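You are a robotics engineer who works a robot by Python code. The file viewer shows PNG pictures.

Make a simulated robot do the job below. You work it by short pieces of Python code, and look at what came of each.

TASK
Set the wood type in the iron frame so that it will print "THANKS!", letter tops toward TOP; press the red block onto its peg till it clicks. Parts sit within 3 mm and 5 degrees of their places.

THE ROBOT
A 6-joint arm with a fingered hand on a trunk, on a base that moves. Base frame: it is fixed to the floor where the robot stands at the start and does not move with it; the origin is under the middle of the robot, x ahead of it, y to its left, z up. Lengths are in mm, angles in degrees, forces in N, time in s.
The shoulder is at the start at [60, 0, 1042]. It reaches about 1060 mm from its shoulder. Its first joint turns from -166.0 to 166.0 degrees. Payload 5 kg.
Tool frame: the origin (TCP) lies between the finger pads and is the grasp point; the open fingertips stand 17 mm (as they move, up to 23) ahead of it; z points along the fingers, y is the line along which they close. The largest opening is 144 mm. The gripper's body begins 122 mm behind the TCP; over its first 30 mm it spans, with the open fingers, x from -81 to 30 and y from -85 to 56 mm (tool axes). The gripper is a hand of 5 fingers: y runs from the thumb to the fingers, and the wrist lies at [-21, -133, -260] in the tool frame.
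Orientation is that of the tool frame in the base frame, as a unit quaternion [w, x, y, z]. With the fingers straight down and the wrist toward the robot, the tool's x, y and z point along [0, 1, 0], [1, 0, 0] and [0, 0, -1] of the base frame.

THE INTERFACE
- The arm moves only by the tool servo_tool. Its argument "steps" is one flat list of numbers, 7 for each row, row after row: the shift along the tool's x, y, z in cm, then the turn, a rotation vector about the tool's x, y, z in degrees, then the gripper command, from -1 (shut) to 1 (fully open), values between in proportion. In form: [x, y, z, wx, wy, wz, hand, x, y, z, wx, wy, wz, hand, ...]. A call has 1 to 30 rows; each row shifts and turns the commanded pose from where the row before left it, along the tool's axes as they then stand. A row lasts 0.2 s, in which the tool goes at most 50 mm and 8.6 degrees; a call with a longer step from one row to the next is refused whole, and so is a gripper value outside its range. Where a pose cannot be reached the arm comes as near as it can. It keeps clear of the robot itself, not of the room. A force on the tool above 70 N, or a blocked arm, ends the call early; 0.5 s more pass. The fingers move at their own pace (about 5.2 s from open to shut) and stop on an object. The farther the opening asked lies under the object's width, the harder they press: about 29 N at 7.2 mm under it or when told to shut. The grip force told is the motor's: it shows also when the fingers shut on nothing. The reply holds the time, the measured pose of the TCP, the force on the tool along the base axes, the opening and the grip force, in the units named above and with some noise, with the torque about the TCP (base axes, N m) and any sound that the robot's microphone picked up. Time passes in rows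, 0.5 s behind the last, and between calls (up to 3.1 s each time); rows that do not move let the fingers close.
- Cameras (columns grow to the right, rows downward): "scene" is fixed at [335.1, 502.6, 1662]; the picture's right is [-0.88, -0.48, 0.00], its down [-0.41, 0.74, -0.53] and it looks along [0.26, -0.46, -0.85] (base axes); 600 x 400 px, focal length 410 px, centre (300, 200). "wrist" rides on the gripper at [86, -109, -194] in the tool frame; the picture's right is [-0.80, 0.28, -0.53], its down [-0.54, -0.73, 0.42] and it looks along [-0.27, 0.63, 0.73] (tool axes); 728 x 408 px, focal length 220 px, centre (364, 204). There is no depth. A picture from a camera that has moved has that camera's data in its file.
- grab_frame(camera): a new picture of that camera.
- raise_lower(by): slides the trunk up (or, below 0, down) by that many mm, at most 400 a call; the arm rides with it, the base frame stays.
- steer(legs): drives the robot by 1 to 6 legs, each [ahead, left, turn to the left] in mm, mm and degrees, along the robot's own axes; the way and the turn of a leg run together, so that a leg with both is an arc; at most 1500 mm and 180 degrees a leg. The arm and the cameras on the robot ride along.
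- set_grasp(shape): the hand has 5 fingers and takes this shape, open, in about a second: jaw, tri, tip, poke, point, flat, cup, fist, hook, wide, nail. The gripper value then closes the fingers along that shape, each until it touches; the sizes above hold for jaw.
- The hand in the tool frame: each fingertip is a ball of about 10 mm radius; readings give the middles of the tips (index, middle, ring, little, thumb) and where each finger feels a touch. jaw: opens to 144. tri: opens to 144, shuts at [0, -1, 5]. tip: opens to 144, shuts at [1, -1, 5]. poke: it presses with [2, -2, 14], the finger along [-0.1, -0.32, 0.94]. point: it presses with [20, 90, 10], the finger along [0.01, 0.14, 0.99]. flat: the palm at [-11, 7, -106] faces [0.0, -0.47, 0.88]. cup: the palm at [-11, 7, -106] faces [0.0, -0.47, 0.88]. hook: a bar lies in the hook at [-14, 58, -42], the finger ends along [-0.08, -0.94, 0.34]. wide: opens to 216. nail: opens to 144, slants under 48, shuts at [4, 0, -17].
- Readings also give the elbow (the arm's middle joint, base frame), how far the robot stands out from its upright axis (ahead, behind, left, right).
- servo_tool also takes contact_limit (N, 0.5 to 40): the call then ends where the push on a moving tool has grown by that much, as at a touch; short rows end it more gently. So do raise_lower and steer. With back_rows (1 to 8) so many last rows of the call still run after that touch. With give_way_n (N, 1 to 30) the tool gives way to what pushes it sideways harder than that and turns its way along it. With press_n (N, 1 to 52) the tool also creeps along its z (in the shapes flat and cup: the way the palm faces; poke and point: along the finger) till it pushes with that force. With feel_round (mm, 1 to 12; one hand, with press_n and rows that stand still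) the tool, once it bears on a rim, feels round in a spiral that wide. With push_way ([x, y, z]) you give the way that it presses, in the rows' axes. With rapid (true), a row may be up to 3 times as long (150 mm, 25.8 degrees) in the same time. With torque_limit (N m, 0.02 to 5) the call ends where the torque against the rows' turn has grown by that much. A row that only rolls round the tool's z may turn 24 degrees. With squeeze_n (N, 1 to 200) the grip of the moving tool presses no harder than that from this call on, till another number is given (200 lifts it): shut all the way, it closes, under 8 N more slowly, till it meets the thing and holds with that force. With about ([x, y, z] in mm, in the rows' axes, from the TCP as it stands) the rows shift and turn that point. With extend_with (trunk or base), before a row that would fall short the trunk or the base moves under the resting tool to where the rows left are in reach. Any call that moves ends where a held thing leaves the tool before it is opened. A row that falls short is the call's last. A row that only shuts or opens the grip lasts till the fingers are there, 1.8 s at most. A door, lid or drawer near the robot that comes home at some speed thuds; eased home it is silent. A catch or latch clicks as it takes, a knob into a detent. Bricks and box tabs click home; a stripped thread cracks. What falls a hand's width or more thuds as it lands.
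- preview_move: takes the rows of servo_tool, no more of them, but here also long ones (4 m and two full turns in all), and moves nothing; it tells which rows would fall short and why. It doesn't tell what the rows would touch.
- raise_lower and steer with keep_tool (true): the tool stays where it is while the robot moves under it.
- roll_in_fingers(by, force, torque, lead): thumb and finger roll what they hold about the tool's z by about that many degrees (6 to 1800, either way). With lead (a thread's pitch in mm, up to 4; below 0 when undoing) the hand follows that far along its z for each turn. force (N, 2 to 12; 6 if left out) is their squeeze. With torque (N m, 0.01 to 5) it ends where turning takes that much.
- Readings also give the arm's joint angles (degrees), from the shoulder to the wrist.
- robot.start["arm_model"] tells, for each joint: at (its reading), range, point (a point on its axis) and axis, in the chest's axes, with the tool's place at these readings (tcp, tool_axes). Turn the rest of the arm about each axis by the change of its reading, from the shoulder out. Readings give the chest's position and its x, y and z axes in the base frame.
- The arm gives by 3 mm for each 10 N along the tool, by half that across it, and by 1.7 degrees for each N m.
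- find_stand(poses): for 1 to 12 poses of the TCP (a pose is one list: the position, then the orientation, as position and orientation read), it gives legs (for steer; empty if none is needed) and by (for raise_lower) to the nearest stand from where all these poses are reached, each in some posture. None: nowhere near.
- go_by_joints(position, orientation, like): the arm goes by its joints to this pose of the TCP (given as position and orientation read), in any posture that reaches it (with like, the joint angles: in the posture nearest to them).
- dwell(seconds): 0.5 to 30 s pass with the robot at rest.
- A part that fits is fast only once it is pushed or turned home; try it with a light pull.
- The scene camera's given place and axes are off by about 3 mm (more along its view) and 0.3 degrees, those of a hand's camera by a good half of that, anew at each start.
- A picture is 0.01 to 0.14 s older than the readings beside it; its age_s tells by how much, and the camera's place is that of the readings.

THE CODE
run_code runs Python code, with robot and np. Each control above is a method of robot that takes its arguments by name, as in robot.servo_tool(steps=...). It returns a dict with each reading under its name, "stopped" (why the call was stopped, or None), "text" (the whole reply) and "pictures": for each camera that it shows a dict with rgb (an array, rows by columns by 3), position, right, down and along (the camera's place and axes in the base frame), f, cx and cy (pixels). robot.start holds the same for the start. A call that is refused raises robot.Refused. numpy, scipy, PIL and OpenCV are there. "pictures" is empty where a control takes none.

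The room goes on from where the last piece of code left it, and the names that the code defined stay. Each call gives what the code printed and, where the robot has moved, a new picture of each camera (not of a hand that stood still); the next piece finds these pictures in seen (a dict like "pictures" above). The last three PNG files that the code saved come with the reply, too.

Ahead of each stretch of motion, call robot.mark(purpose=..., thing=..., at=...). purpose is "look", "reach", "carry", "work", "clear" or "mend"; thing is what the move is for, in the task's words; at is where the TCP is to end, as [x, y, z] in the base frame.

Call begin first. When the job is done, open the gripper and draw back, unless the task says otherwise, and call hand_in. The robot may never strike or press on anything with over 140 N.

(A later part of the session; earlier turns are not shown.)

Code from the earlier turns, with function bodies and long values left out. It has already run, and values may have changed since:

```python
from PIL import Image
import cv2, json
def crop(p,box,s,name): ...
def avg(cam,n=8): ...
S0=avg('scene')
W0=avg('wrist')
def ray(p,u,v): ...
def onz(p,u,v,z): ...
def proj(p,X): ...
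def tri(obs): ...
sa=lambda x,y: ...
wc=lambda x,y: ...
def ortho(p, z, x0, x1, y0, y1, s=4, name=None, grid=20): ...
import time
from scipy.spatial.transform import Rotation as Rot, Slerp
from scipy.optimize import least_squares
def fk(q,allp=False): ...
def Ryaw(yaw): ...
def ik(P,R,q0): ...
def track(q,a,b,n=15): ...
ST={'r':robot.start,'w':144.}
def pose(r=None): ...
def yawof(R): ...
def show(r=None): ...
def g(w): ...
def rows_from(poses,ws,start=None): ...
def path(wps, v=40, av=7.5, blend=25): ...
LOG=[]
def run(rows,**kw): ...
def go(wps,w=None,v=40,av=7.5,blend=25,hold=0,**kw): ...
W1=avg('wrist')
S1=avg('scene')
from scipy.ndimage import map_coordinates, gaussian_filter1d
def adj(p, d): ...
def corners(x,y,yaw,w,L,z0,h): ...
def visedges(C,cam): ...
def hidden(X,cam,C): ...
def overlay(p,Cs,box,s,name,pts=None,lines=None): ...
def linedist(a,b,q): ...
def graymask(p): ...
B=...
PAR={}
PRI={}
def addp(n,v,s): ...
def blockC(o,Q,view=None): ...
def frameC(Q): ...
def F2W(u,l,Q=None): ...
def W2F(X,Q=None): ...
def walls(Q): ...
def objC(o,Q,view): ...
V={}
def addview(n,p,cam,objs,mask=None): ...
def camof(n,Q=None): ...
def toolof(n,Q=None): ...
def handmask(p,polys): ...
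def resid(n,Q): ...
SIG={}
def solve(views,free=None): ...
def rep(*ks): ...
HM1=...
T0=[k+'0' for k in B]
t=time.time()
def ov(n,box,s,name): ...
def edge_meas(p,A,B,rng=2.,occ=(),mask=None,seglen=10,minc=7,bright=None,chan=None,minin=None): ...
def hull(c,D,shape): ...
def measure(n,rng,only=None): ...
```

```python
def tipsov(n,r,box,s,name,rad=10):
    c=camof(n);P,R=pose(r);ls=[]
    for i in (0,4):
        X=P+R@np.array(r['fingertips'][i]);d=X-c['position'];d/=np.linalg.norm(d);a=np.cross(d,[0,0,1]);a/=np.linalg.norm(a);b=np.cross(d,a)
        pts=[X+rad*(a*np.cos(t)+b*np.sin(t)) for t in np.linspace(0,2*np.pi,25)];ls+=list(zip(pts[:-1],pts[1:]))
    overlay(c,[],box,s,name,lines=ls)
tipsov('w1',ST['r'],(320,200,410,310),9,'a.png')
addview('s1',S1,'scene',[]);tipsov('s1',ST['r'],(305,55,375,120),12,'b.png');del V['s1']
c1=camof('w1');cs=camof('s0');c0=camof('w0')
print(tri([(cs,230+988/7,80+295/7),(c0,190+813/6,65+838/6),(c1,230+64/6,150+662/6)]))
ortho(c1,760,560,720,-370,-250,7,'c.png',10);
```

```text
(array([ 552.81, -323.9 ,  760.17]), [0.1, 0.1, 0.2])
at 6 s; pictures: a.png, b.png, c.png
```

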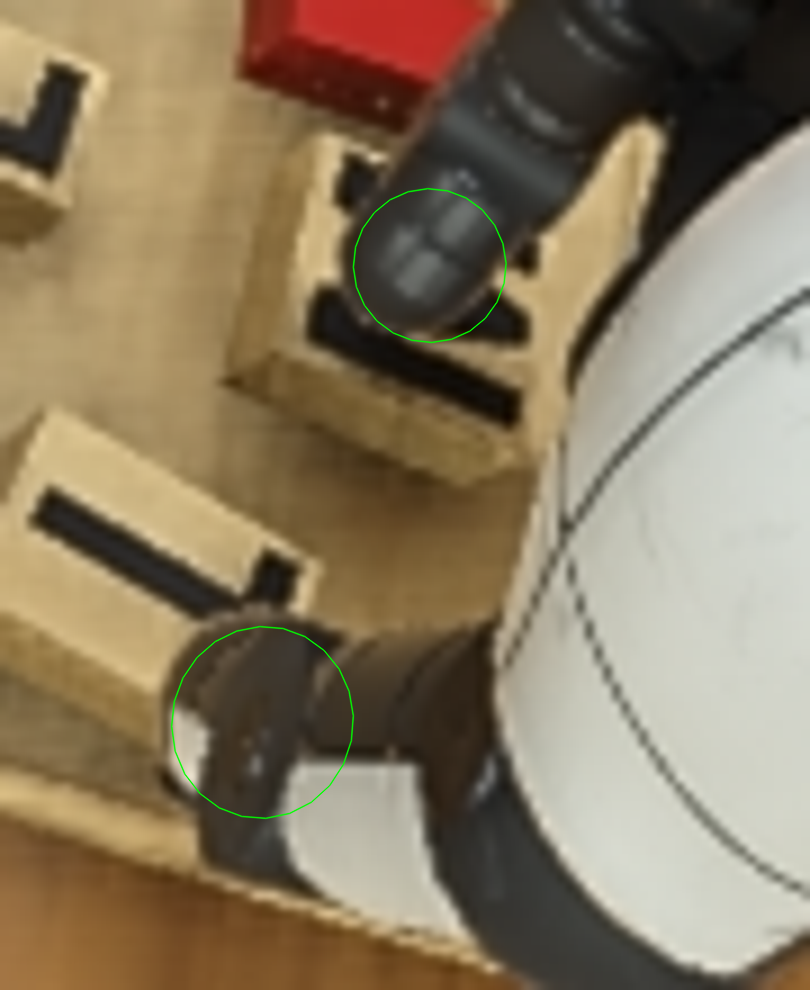

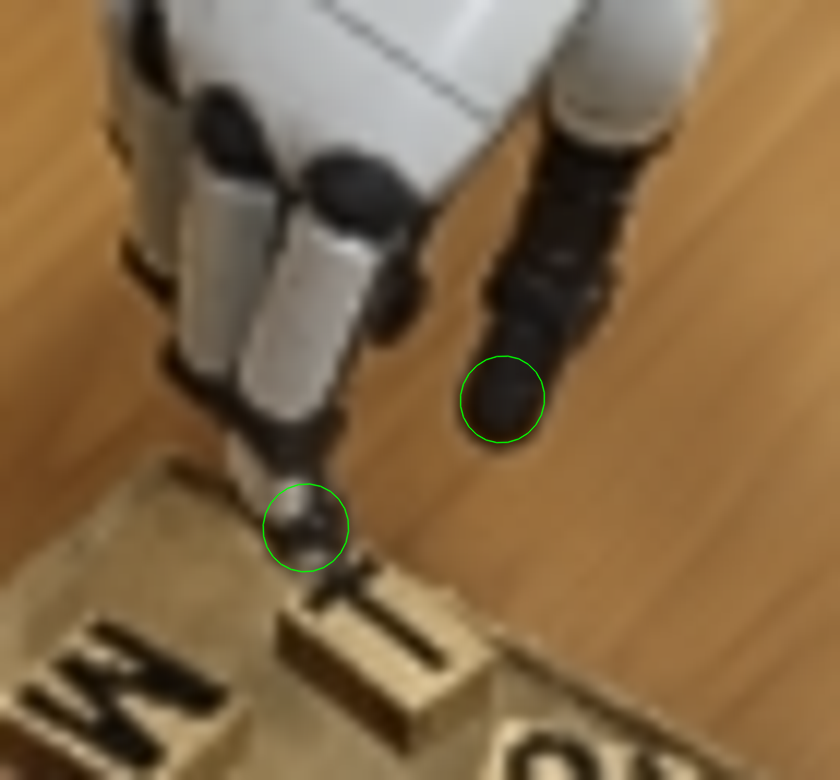

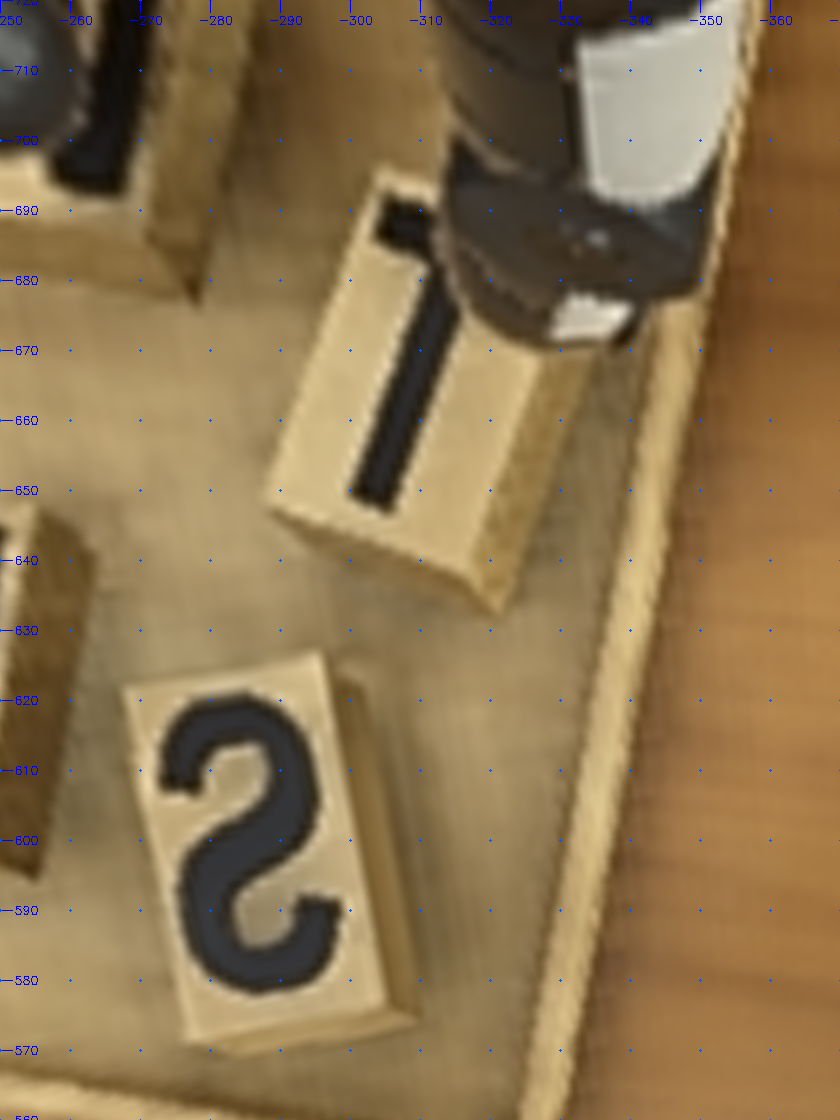

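```python
yw=70.6;u=np.array([np.cos(np.radians(-19.4)),np.sin(np.radians(-19.4))])
p=np.array([659.9,-314.8])-2*u
r=go([[*p,812,yw],[*p,777.5,yw]],w=38,v=15,blend=8,contact_limit=4)
W2=avg('wrist');
HM2=handmask(W2,[[(353,236),(360,242),(372,240),(392,212),(394,222),(375,268),(342,262),(336,282),(342,300),(390,316),(728,408),(728,230),(440,140),(415,155),(385,190)]])
addview('w2',W2,'wrist',T0+['Fo','Fi'],HM2)
for rng in (1.5,1.0):
    measure('w2',rng);solve(list(V))
rep('T','h','z','wrist')
ov('w2',(260,150,420,310),6,'a.png');crop(W2,(300,200,410,310),8,'b.png')
```

```text
P [ 656.9 -316.5  777. ] yaw 70.77 zax [-0.02 -0.11] F [-0.2, 0.5, -0.1] T [-0.01, 0.02, 0.01] w 39.6 gf 0.1 stop None
   tips [0.7, 29.0, 4.9] [0.6, -30.0, 3.6] q [38.0, 57.6, 0.0, 46.4, -0.6, 109.1, -148.5] {'touch': [None, None, None, None, [0.3, -29.5, 15.7]], "joints allow a turn about the tool's z of": [80.0, -10.0]}
T0x=659.71(0.82)  T0y=-314.25(0.82)  T0a=-19.43(0.52)  Tw=29.36(0.23)
h=18.81(0.19)
z0=757.25(1.65)  zt=750.25(1.71)
wrist0=-0.77(1.08)  wrist1=-0.20(1.04)  wrist2=-2.02(1.25)  wrist3=0.03(0.09)  wrist4=-0.14(0.09)  wrist5=-0.04(0.12)
at 9 s; pictures: scene, wrist, a.png, b.png
```

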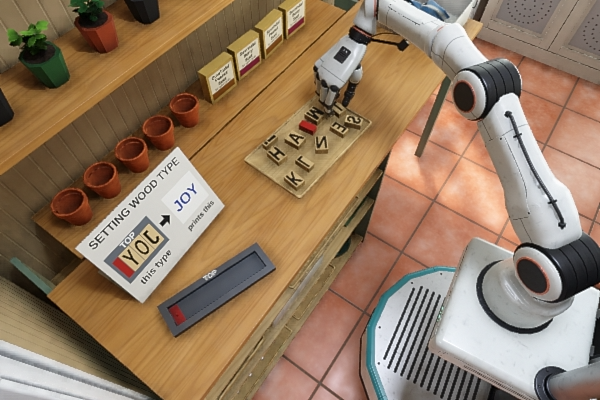

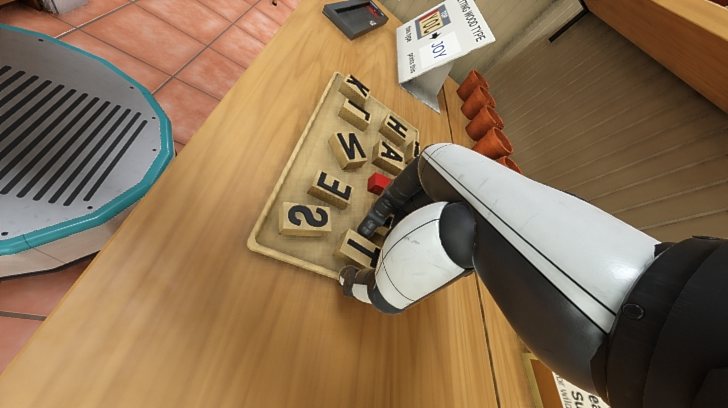

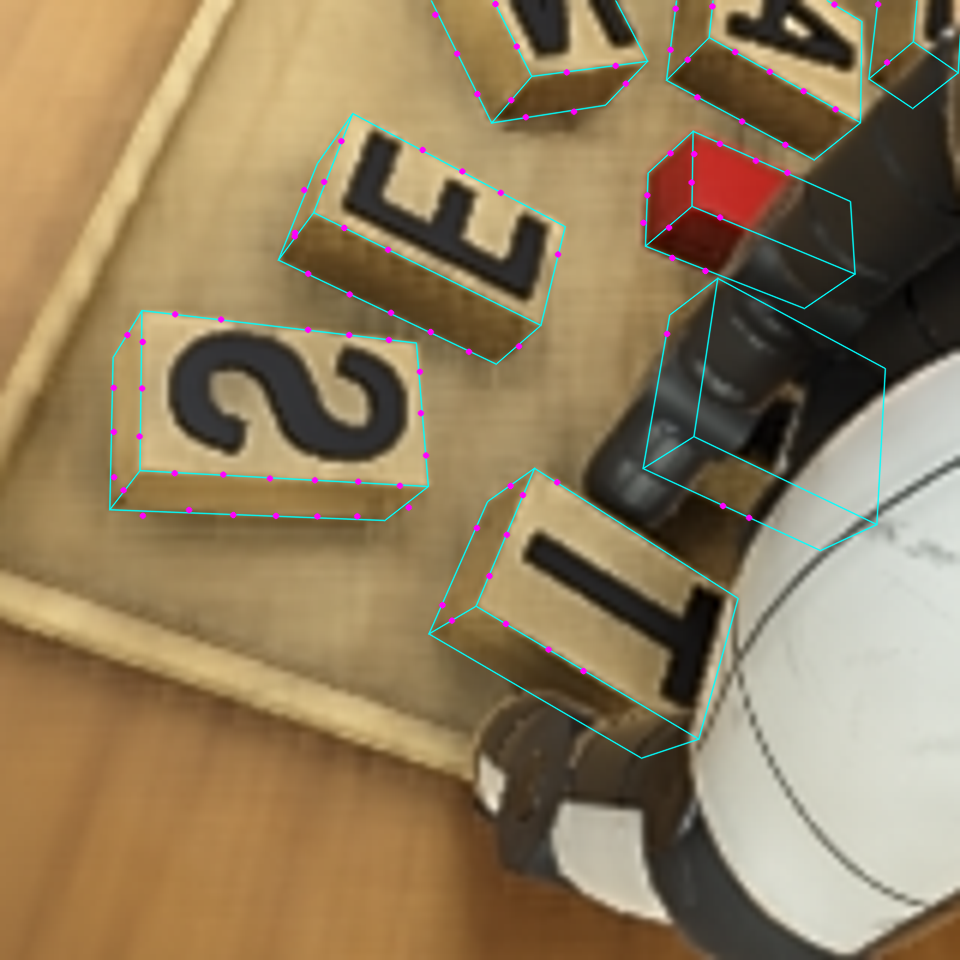

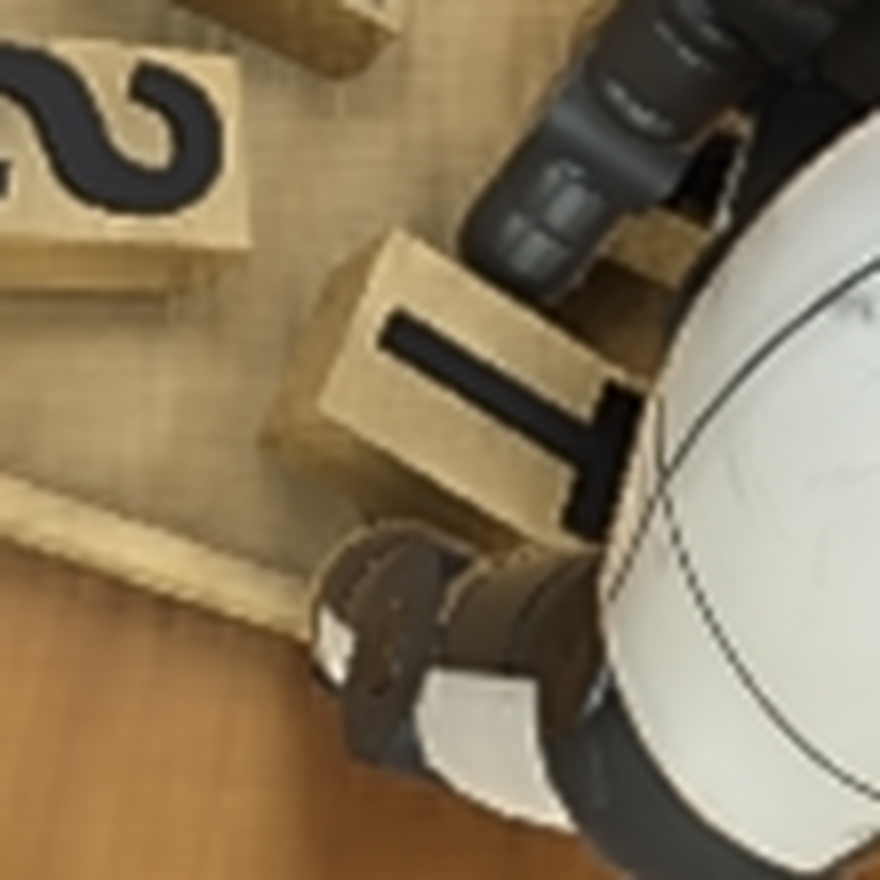

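```python
r=run([[0,0.17,-0.07,0,0,0,g(38)],[0,0,0,0,0,0,g(38)],[0,0,0,0,0,0,g(15)],[0,0,0,0,0,0,g(15)]],squeeze_n=10);ST['w']=15
W3=avg('wrist',4);crop(W3,(300,200,410,310),8,'b.png')
```

```text
P [ 658.9 -314.5  778.4] yaw 70.89 zax [-0.02 -0.11] F [-0.6, -0.4, -0.1] T [0.0, 0.0, -0.02] w 32.2 gf 9.8 stop None
   tips [0.7, 23.7, 4.9] [-0.3, -22.9, 3.0] q [37.9, 57.3, 0.0, 46.6, -0.5, 109.0, -148.4] {'mean force': [0.03, -0.67, -0.05], 'touch': [[0.8, 14.7, 4.1], None, None, None, [1.6, -14.8, 4.5]], "joints allow a turn about the tool's z of": [80.0, -10.0]}
at 11 s; pictures: scene, wrist, b.png
```

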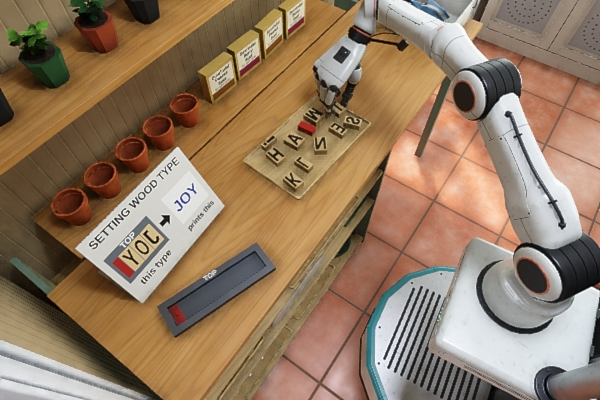

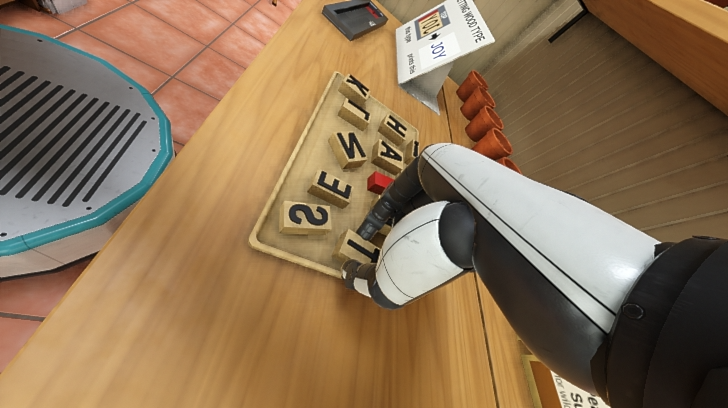

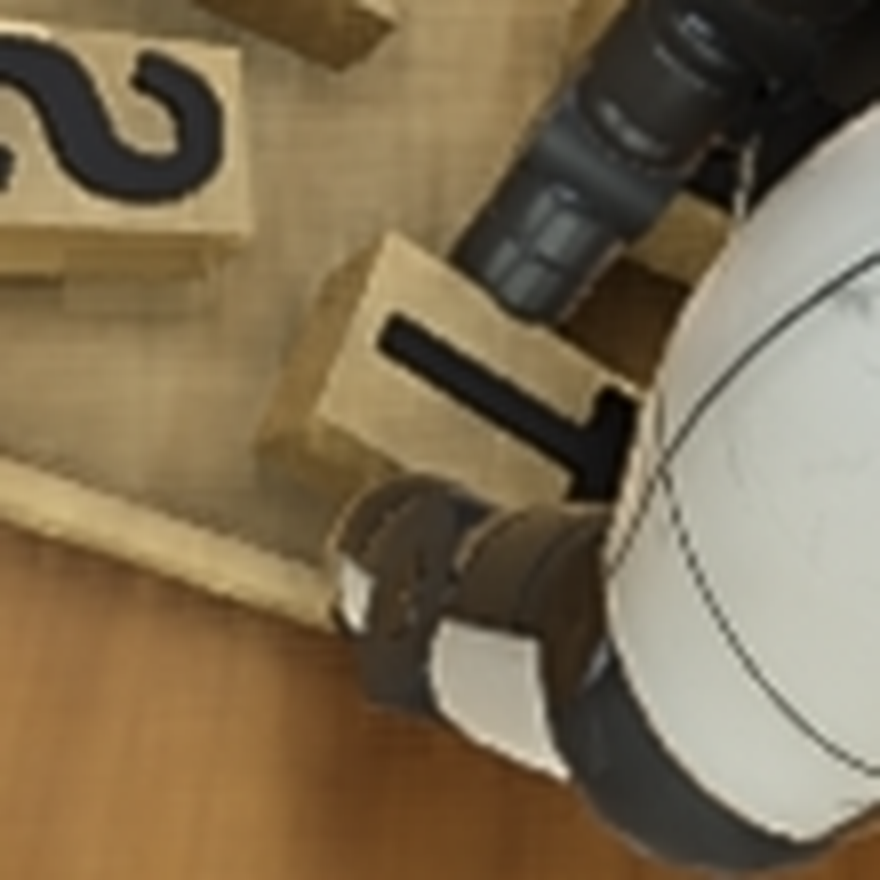

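```python
def camR(p):
    U,_,Vt=np.linalg.svd(np.array([p['right'],p['down'],p['along']]).T);return U@Vt
PAIRS=[(robot.start,W0),(LOG[0],W1),(LOG[1],W2),(LOG[2],W3)]
robot.mark(purpose='carry',thing='wood type T',at=[*F2W(-1,-101).round(1).tolist(),780])
P,R=pose();p=F2W(-1,-99)
r=go([[P[0],P[1],830,70.8],[*p,830,65.5],[*p,796,65.5]],v=36,blend=22)
W4=avg('wrist');S4=avg('scene',4);PAIRS.append((r,W4))
for a,b in PAIRS:
    P,R=pose(a);print(R.T@(b['position']-P),np.degrees(Rot.from_matrix(R.T@camR(b)).as_rotvec()))
print(r['pictures']['wrist']['position'],W4['position'])
crop(W4,(280,130,450,320),6,'b.png')
```

```text
P [612.2 215.8 797.3] yaw 65.29 zax [-0.06  0.25] F [-0.2, 0.1, 0.5] T [-0.02, 0.03, 0.0] w 27.0 gf 10.3 stop None
   tips [0.8, 21.7, 4.7] [-1.1, -22.7, 3.8] q [-9.2, 20.9, 0.0, 103.8, 34.1, 50.4, -101.3] {'touch': [[1.2, 14.5, 4.5], None, None, None, [-0.4, -14.3, 5.3]], "joints allow a turn about the tool's z of": [30.0, -70.0]}
[  86.7 -109.2 -194.5] [-35.09  45.87 142.25]
[  87.34 -108.39 -192.92] [-35.05  45.77 142.12]
[  85.04 -107.7  -194.52] [-34.84  45.91 142.07]
[  86.82 -108.81 -195.21] [-34.94  45.8  142.15]
[  84.61 -108.01 -194.94] [-34.88  45.92 142.28]
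Traceback (most recent call last):
  File "code14", line 11, in <module>
    print(r['pictures']['wrist']['position'],W4['position'])
          ~~~~~~~~~~~~~^^^^^^^^^
KeyError: 'wrist'
at 16 s; pictures: scene, wrist
```

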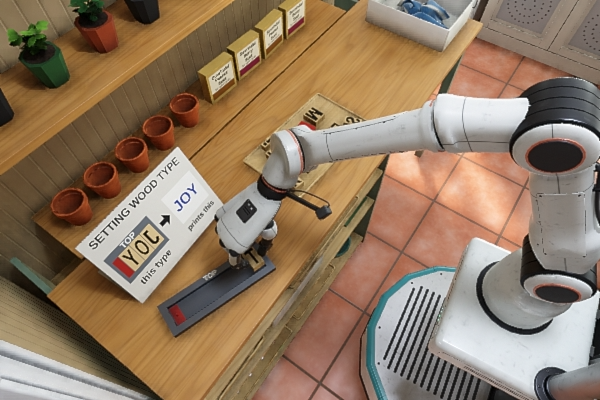

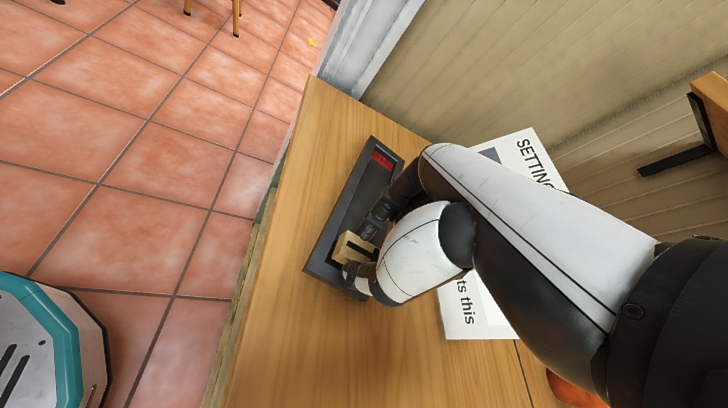

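```python
print(seen['wrist']['position'],W4['position'])
for i in range(2):
    r=robot.dwell(seconds=.5);b=robot.grab_frame(camera='wrist')['pictures']['wrist'];P,R=pose(r)
    print(r['time'],P,r['orientation'],r['chest position'],b['position'],R.T@(b['position']-P),np.degrees(Rot.from_matrix(R.T@camR(b)).as_rotvec()))
for a,b in PAIRS: print(a['time'],a['chest position'],a['chest axes'][2],a['orientation'])
crop(W4,(280,130,450,320),6,'b.png')
```

```text
[490.4 152.2 992.1] [490.4 152.2 992.1]
16.1 [612.2 216.  797.4] [-0.001, 0.214, 0.977, 0.002] [2.0, 1.9, 943.1] [490.4 152.4 992.2] [  84.61 -108.01 -194.94] [-34.86  45.91 142.29]
16.6 [612.2 216.  797.4] [-0.001, 0.214, 0.977, 0.002] [2.0, 1.8, 943.1] [490.5 152.4 992.2] [  84.52 -107.97 -194.94] [-34.86  45.9  142.29]
0.0 [0.1, 1.1, 1042.1] [0.0002, -0.0005, 1.0] [0.0, 0.707, 0.707, 0.0]
6.0 [1.5, -2.0, 941.8] [0.0014, -0.0008, 1.0] [0.0, 0.167, 0.986, -0.001]
8.8 [1.5, -2.1, 941.9] [0.0014, -0.0008, 1.0] [0.0, 0.167, 0.986, -0.001]
10.6 [1.6, -2.1, 941.8] [0.0014, -0.0008, 1.0] [0.0, 0.166, 0.986, -0.001]
15.5 [2.0, 1.8, 943.1] [0.0011, 0.0008, 1.0] [-0.001, 0.214, 0.977, 0.002]
at 17 s; pictures: scene, wrist, b.png
```

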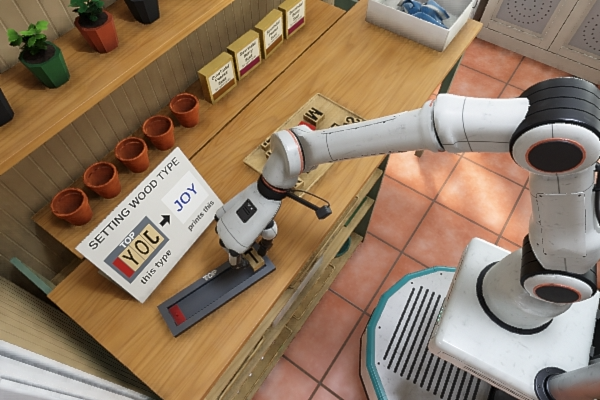

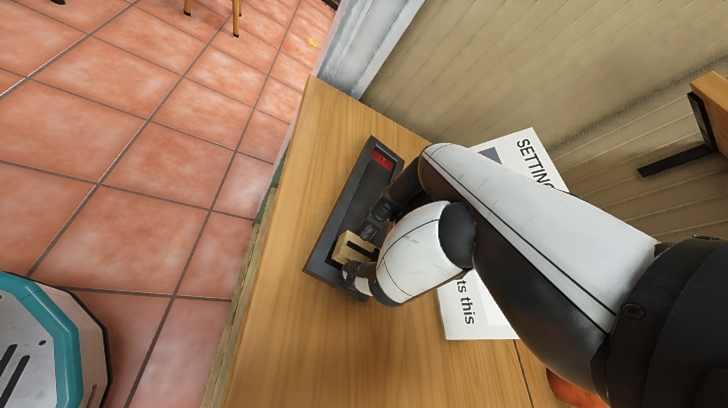

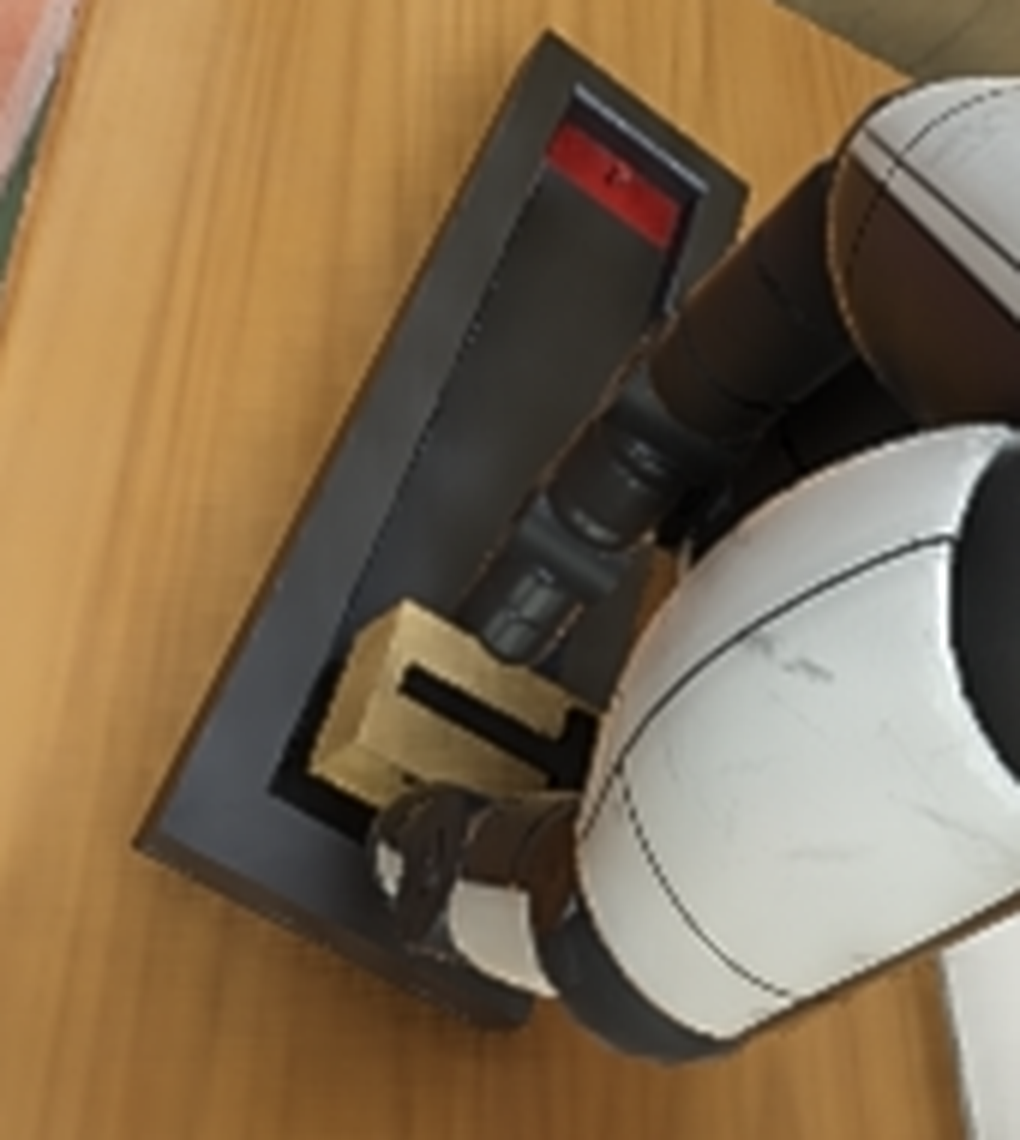

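```python
print('cam move',W3['position']-W2['position'],'tcp move',pose(LOG[2])[0]-pose(LOG[1])[0],'cmd',pose(LOG[1])[1]@[0,1.7,-.7], np.degrees(Rot.from_matrix(camR(W3)@camR(W2).T).as_rotvec()))
print('cam move',W2['position']-W1['position'],'tcp move',pose(LOG[1])[0]-pose(LOG[0])[0],'cmd',np.array([658,-314.1,777.5])-pose(LOG[0])[0], np.degrees(Rot.from_matrix(camR(W2)@camR(W1).T).as_rotvec()))
g2=cv2.cvtColor(W2['rgb'],cv2.COLOR_RGB2GRAY);g3=cv2.cvtColor(W3['rgb'],cv2.COLOR_RGB2GRAY)
c2=camof('w2')
m=np.zeros(g2.shape,np.uint8)
for k in 'SENALKH': m|=hull(c2,blockC(k+'0',PAR)[:4],g2.shape).astype(np.uint8)
m2=handmask(W2,[[(0,5),(280,5),(0,360)]]).astype(np.uint8)&~handmask(W2,[[(0,15),(120,30),(185,120),(185,190),(60,290),(0,300)]])
Xs=[];U=[]
for mm,z in((m,777),(m2.astype(np.uint8),0)):
    p0=cv2.goodFeaturesToTrack(g2,80,.03,4,mask=mm);p1,st,_=cv2.calcOpticalFlowPyrLK(g2,g3,p0,None,winSize=(11,11))
    for a,b in zip(p0[:,0],p1[:,0]): Xs.append(onz(c2,*(a+.5),z));U.append(b+.5)
s=least_squares(lambda d:(proj(adj(c2,d),np.array(Xs))-U).ravel(),np.zeros(6),loss='soft_l1',f_scale=.1)
print('seen move',camR(c2)@s.x[:3],camR(c2)@s.x[3:],np.std(s.fun))
print([[round(PAR[n+'_%d'%i],2) for i in range(6)] for n in('w0','w1','w2')])
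```

```text
cam move [0.1 1.3 2.1] tcp move [2.  2.  1.4] cmd [0.56 1.61 0.7 ] [-0.07 -0.03  0.  ]
cam move [ -0.7  -2.4 -57.4] tcp move [ -3.1  -2.3 -59. ] cmd [ -2.    0.1 -58.5] [0.1  0.11 0.12]
seen move [-0.73 -2.2   1.28] [ 0.02  0.04 -0.14] 6.176360580582357
[[np.float64(-0.02), np.float64(-0.04), np.float64(-0.01), np.float64(0.01), np.float64(-0.01), np.float64(0.02)], [np.float64(0.35), np.float64(0.06), np.float64(-0.04), np.float64(0.06), np.float64(0.01), np.float64(-0.03)], [np.float64(-0.35), np.float64(-0.03), np.float64(-0.02), np.float64(-0.06), np.float64(-0.01), np.float64(0.01)]]
at 17 s; pictures: none, as the robot has not moved
```

```python
HM3=handmask(W3,[[(355,231),(362,241),(372,242),(392,212),(394,222),(375,262),(346,258),(339,272),(343,290),(390,316),(728,408),(728,230),(440,140),(415,155),(385,190)]])
addview('w3',W3,'wrist',T0[1:]+['Fo','Fi'],HM3)
keep=dict(PAR);kp=dict(PRI)
for n in ('w1','w2','w3'):
    for i in range(6): PRI[n+'_%d'%i]=(0,3 if i<3 else .3)
    for rng in (1.5,1): measure(n,rng);solve([n],[n+'_%d'%i for i in range(6)])
    d=np.array([PAR[n+'_%d'%i] for i in range(6)]);c=camof(n)
    print(n,c['position'],camR(c)@d[:3],camR(c)@d[3:],np.array([SIG[n+'_%d'%i] for i in range(6)]))
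RM=Rot.from_matrix([pose(a)[1].T@camR(b) for a,b in PAIRS]).mean().as_matrix();PM=np.array([86.1,-108.7,-194.3])
def toolcam(c): R=camR(c)@RM.T;return c['position']-R@PM,R
for n,a in zip(('w1','w2','w3'),LOG):
    d=np.array([PAR[n+'_%d'%i] for i in range(6)])
    print(n,'vision',toolcam(adj(V[n]['p'],d))[0],'camgiven',toolcam(V[n]['p'])[0],'reading',pose(a)[0],'fk',np.array(a['chest axes']).T@(fk(a['joint angles'])[0]-[0,0,1042])+a['chest position'])
PAR.update(keep);PRI.update(kp)
```

```text
w1 [ 541.09 -388.36 1030.71] [ 0.83 -0.12  0.45] [0.03 0.08 0.07] [0.56 0.22 0.31 0.03 0.09 0.06]
w2 [ 538.8  -390.56  972.56] [-0.77  0.08 -0.29] [-0.06 -0.09 -0.06] [0.42 0.18 0.32 0.04 0.09 0.05]
w3 [ 539.49 -392.65  972.23] [-0.19 -3.3  -2.73] [ 0.26  0.07 -0.08] [0.64 0.23 0.72 0.05 0.12 0.06]
w1 vision [ 659.63 -313.56  835.02] camgiven [ 659.16 -313.68  834.68] reading [ 660.  -314.2  836. ] fk [ 658.92 -315.    834.51]
w2 vision [ 657.54 -315.76  776.99] camgiven [ 657.93 -315.51  777.18] reading [ 656.9 -316.5  777. ] fk [ 657.01 -317.08  775.66]
w3 vision [ 657.81 -317.03  776.72] camgiven [ 658.12 -314.45  779.25] reading [ 658.9 -314.5  778.4] fk [ 657.92 -315.76  777.86]
at 17 s; pictures: none, as the robot has not moved
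```

```python
_blockC=blockC
def toolof(n,Q=None):
    Q=Q or PAR;n=V[n].get('pair',n);return toolcam(adj(V[n]['p'],np.array([Q[n+'_%d'%i] for i in range(6)])))
def blockC(o,Q,view=None):
    C=_blockC(o,Q,view)
    if o[1]=='0':
        e=V[view].get('ep',0) if view else ST['ep']
        if e: c=np.array([680,-180,0]);C=(C-c)@Rot.from_euler('z',Q['ep%da'%e],degrees=True).as_matrix().T+c+[Q['ep%dx'%e],Q['ep%dy'%e],0]
    return C
ST['ep']=1
for k in 'xya': addp('ep1'+k,0,5)
V['w3']['ep']=1
PRI['z0']=(757.7,.7);PRI['Tw']=(29.5,.3)
for n in ('w0','w1','w2','w3'):
    for i in range(6): PRI[n+'_%d'%i]=(0,.6 if i<3 else .1)
_addview=addview
def addview(n,p,cam,objs,mask=None,pair=None):
    _addview(n,p,cam,objs,mask);V[n]['ep']=ST['ep']
    if pair:V[n]['pair']=pair
    if cam=='wrist':
        for i in range(6): PRI[n+'_%d'%i]=(0,.6 if i<3 else .1)
def addheld(o,x,y,z,a,sx=3,sy=.6,sz=1.):
    for k,v,s in [('x',x,sx),('y',y,sy),('z',z,sz),('a',a,3),('rx',0,3),('ry',0,4)]: addp(o+k,v,s)
addheld('Th',-.7,0,11.8,-90)
HM4=handmask(W4,[[(355,231),(362,241),(372,242),(392,212),(394,222),(375,260),(346,258),(339,272),(343,290),(390,316),(728,408),(728,230),(440,140),(415,155),(385,190)]])
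addview('w4',W4,'wrist',['Th','Fo','Fi'],HM4)
for rng in (2.5,1.5,1.):
    for n in ('w3','w4'): measure(n,rng)
    solve(list(V))
rep('T','L','h','z','F','wrist','ep')
print(W2F(blockC('Th',PAR,'w4')));print(toolof('w4')[0])
ov('w4',(280,130,450,320),6,'a.png');ov('w4',(315,215,395,290),12,'b.png');crop(S4,(215,225,295,295),10,'c.png')
```

```text
T0x=659.81(0.83)  T0y=-314.87(0.79)  T0a=-19.47(0.50)  Tw=29.42(0.16)  Thx=-2.11(0.85)  Thy=0.23(0.53)  Thz=11.41(0.87)  Tha=-87.96(0.65)  Thrx=1.20(0.98)  Thry=0.48(0.73)
L0x=647.17(0.83)  L0y=-96.05(0.80)  L0a=-10.09(0.87)  Lw=17.00(0.47)  L=48.26(0.14)
h=18.86(0.14)
z0=757.47(0.61)  zt=750.47(0.82)
Fx=655.07(1.05)  Fy=304.93(1.05)  Fa=-24.43(0.12)  Fl=230.82(0.93)  Fw=49.41(0.29)  Ft=15.75(0.20)  Fz=765.77(0.78)  Fd=10.38(0.44)
wrist0=-0.87(0.76)  wrist1=0.15(0.74)  wrist2=-2.46(0.88)  wrist3=-0.01(0.08)  wrist4=-0.09(0.08)  wrist5=0.01(0.08)
ep1x=0.88(0.51)  ep1y=3.76(0.62)  ep1a=0.14(0.08)
[[  24.94  -82.4   795.36]
 [  25.81 -111.81  795.84]
 [ -22.43 -113.22  796.5 ]
 [ -23.29  -83.81  796.02]
 [  24.69  -82.72  776.5 ]
 [  25.56 -112.13  776.98]
 [ -22.68 -113.53  777.64]
 [ -23.54  -84.12  777.16]]
[613.6  215.88 797.92]
at 17 s; pictures: a.png, b.png, c.png
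```

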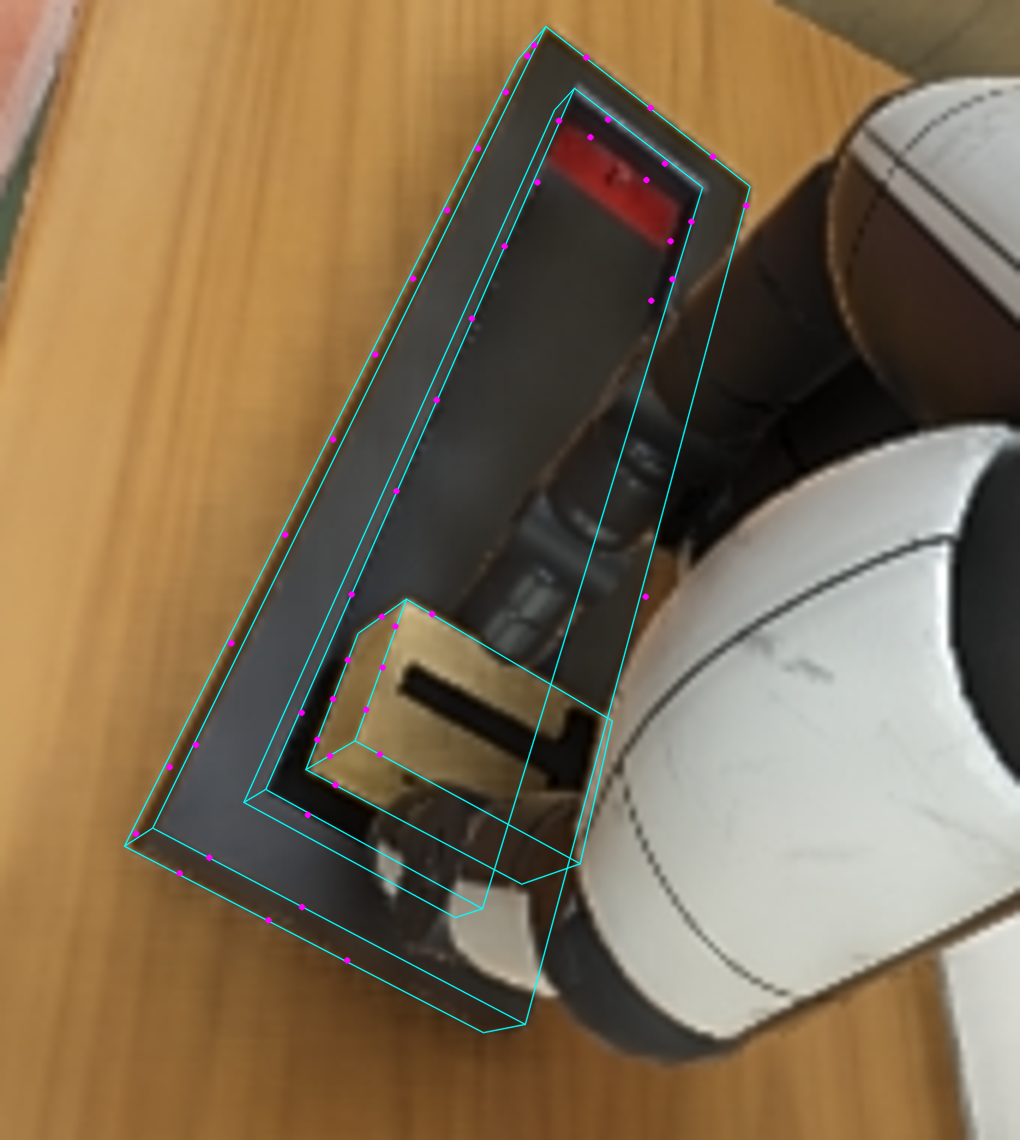

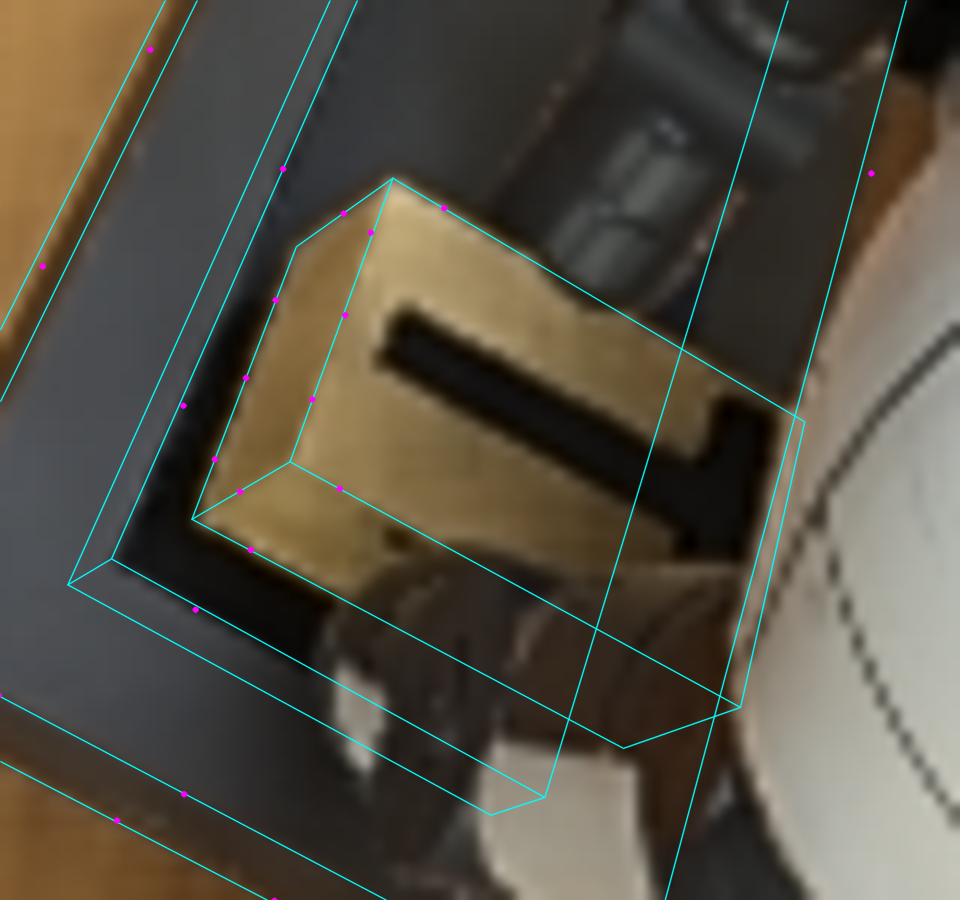

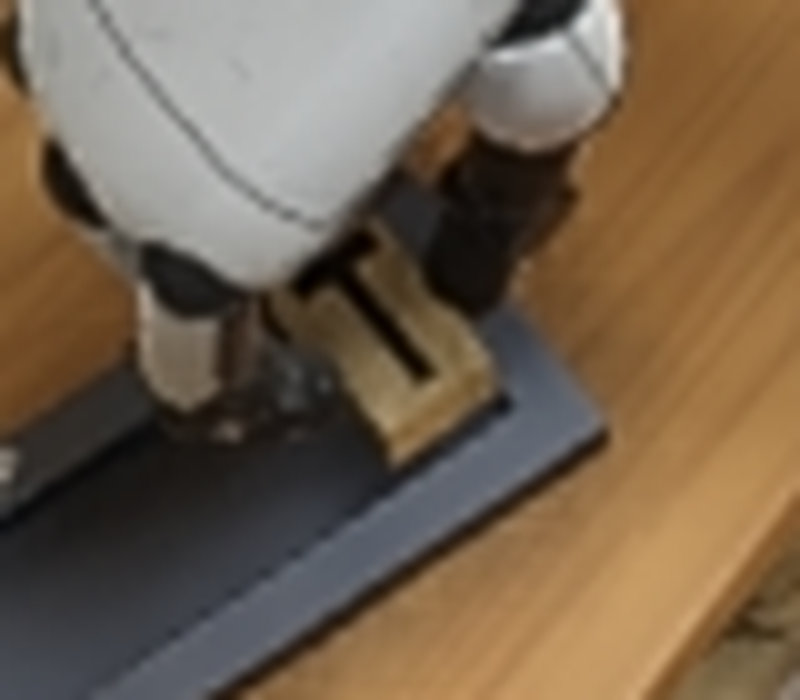

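```python
def rel(steps,w=None,**kw):
    # steps: (du,dl,dz,dyaw[,w]) in the frame's axes
    P,R=pose();ps=[];ws=[];p,r=P.copy(),R.copy()
    if w is not None: ST['w']=w
    for s in steps:
        p=p+np.r_[F2W(s[0],s[1])-F2W(0,0),s[2]];r=Rot.from_euler('z',s[3],degrees=True).as_matrix()@r
        if len(s)>4: ST['w']=s[4]
        ps.append((p,r));ws.append(ST['w'])
    return run(rows_from(ps,ws),**kw)
r=rel([(-.8,-1,-4,-1.7),(0,0,-4,0),(0,0,-3,0),(0,0,-2,0),(0,0,-1.5,0),(0,0,-1.5,0)],contact_limit=3)
W5=avg('wrist');addview('w5',W5,'wrist',['Th','Fo','Fi'],HM4)
for rng in (1.5,1.):
    measure('w5',rng);solve(['w5'],['w5_%d'%i for i in range(6)])
print(W2F(blockC('Th',PAR,'w5')));print(toolof('w5')[0])
ov('w5',(315,215,395,290),12,'a.png');crop(W5,(315,215,395,290),12,'b.png');crop(avg('scene',4),(215,225,295,295),10,'c.png')
```

```text
P [613.3 214.5 784.4] yaw 63.87 zax [-0.2   0.16] F [0.2, -0.3, 1.4] T [-0.01, 0.02, 0.01] w 28.5 gf 9.9 stop stopped in row 6: the force on the tool changed by as much as was asked; the commanded pose now lies on the row's line, as far along as the tool got
   tips [0.8, 21.7, 4.7] [0.2, -22.8, 5.0] q [-9.3, 21.6, 0.0, 105.0, 36.2, 47.8, -101.1] {'touch': [[1.3, 14.9, 4.9], None, None, None, [0.3, -16.0, 4.3]], "joints allow a turn about the tool's z of": [30.0, -70.0], 'stopped in row 6': "the force on the tool changed by as much as was asked; the commanded pose now lies on the row's line, as far along as the tool got"}
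[[  24.69  -84.11  781.42]
 [  24.78 -113.53  782.  ]
 [ -23.47 -113.67  782.8 ]
 [ -23.57  -84.25  782.21]
 [  24.38  -84.49  762.56]
 [  24.47 -113.9   763.14]
 [ -23.78 -114.05  763.94]
 [ -23.88  -84.63  763.35]]
[612.58 215.22 784.1 ]
at 18 s; pictures: scene, wrist, a.png, b.png, c.png
```

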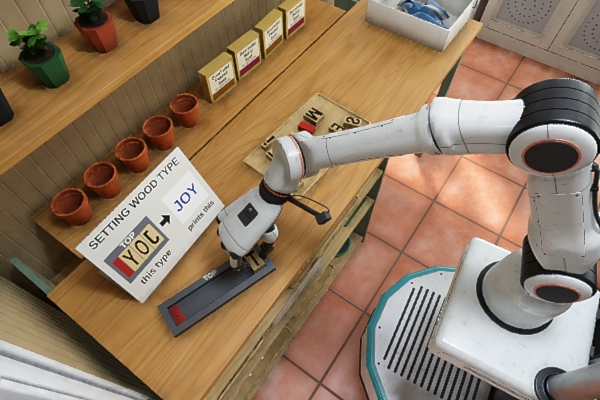

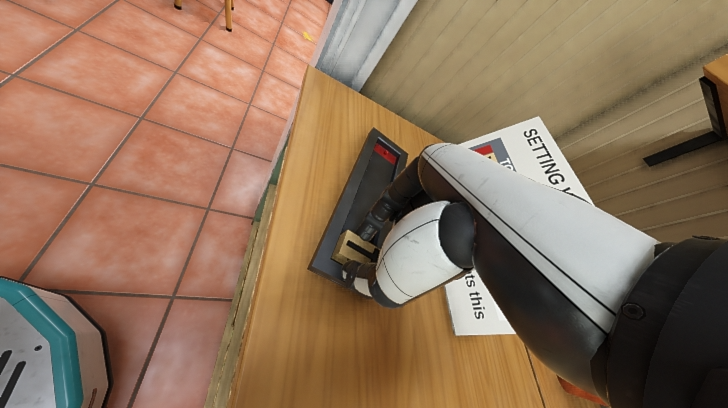

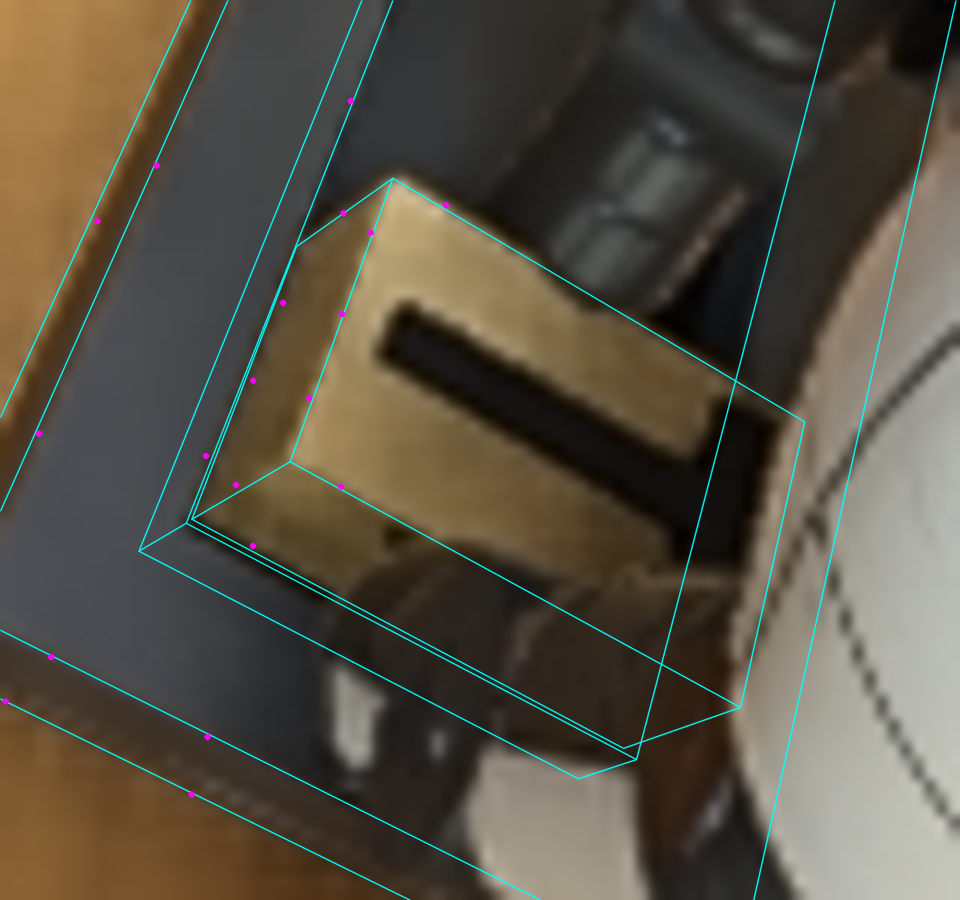

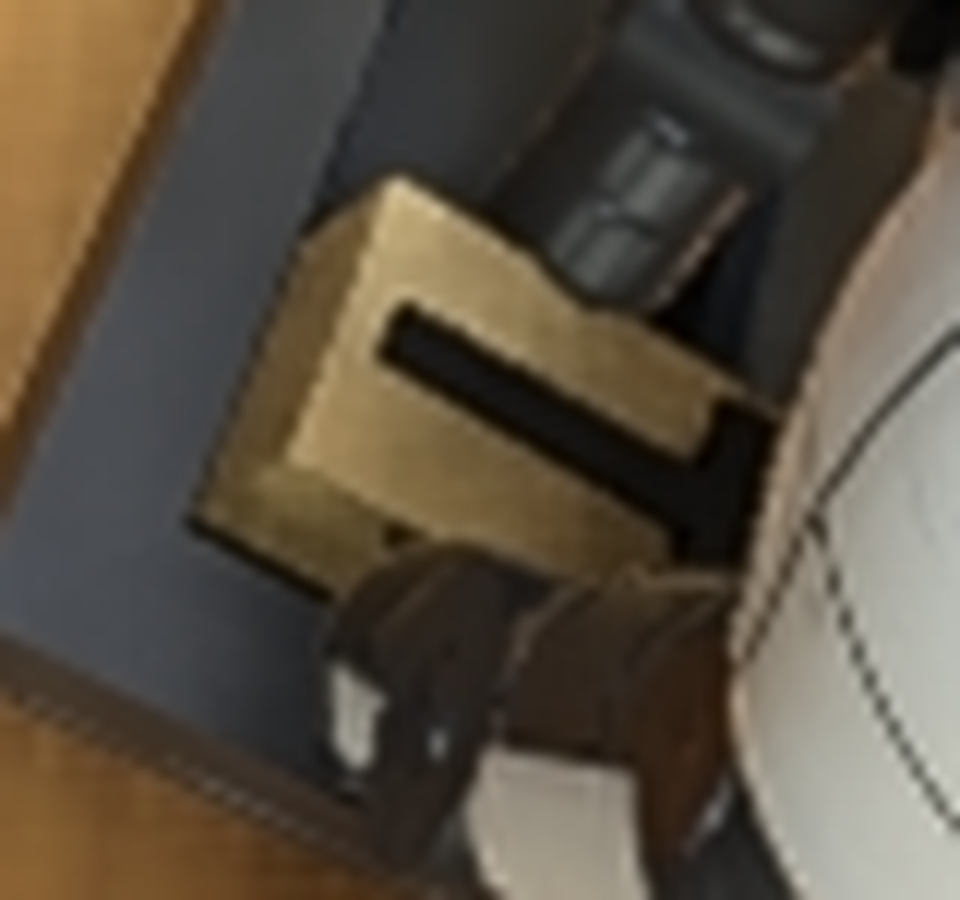

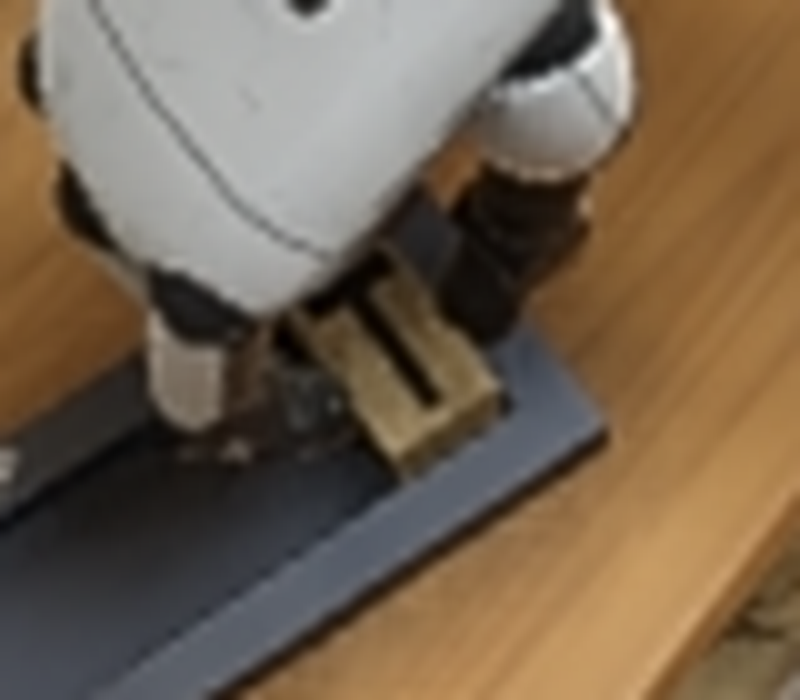

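```python
def feel(n=4):
    rs=[robot.dwell(seconds=.5) for i in range(n)];ST['r']=rs[-1]
    print('F',np.mean([r.get('mean force',r['force']) for r in rs],0),'T*1000',1000*np.mean([r['torque'] for r in rs],0))
    for r in rs: print(r['position'],r.get('touch'))
feel(4)
```

```text
F [-0.23 -0.25  0.78] T*1000 [-32.5  22.5 -10. ]
[613.3, 214.5, 784.4] [[1.2, 15.5, 5.6], None, None, None, [-0.3, -15.8, 4.1]]
[613.3, 214.5, 784.4] [[0.9, 15.3, 4.8], None, None, None, [0.8, -16.1, 5.0]]
[613.3, 214.5, 784.4] [[1.3, 14.1, 5.2], None, None, None, [-0.4, -17.1, 5.3]]
[613.3, 214.5, 784.4] [[1.3, 14.9, 5.0], None, None, None, [-0.7, -16.1, 4.9]]
at 20 s; pictures: scene, wrist
```

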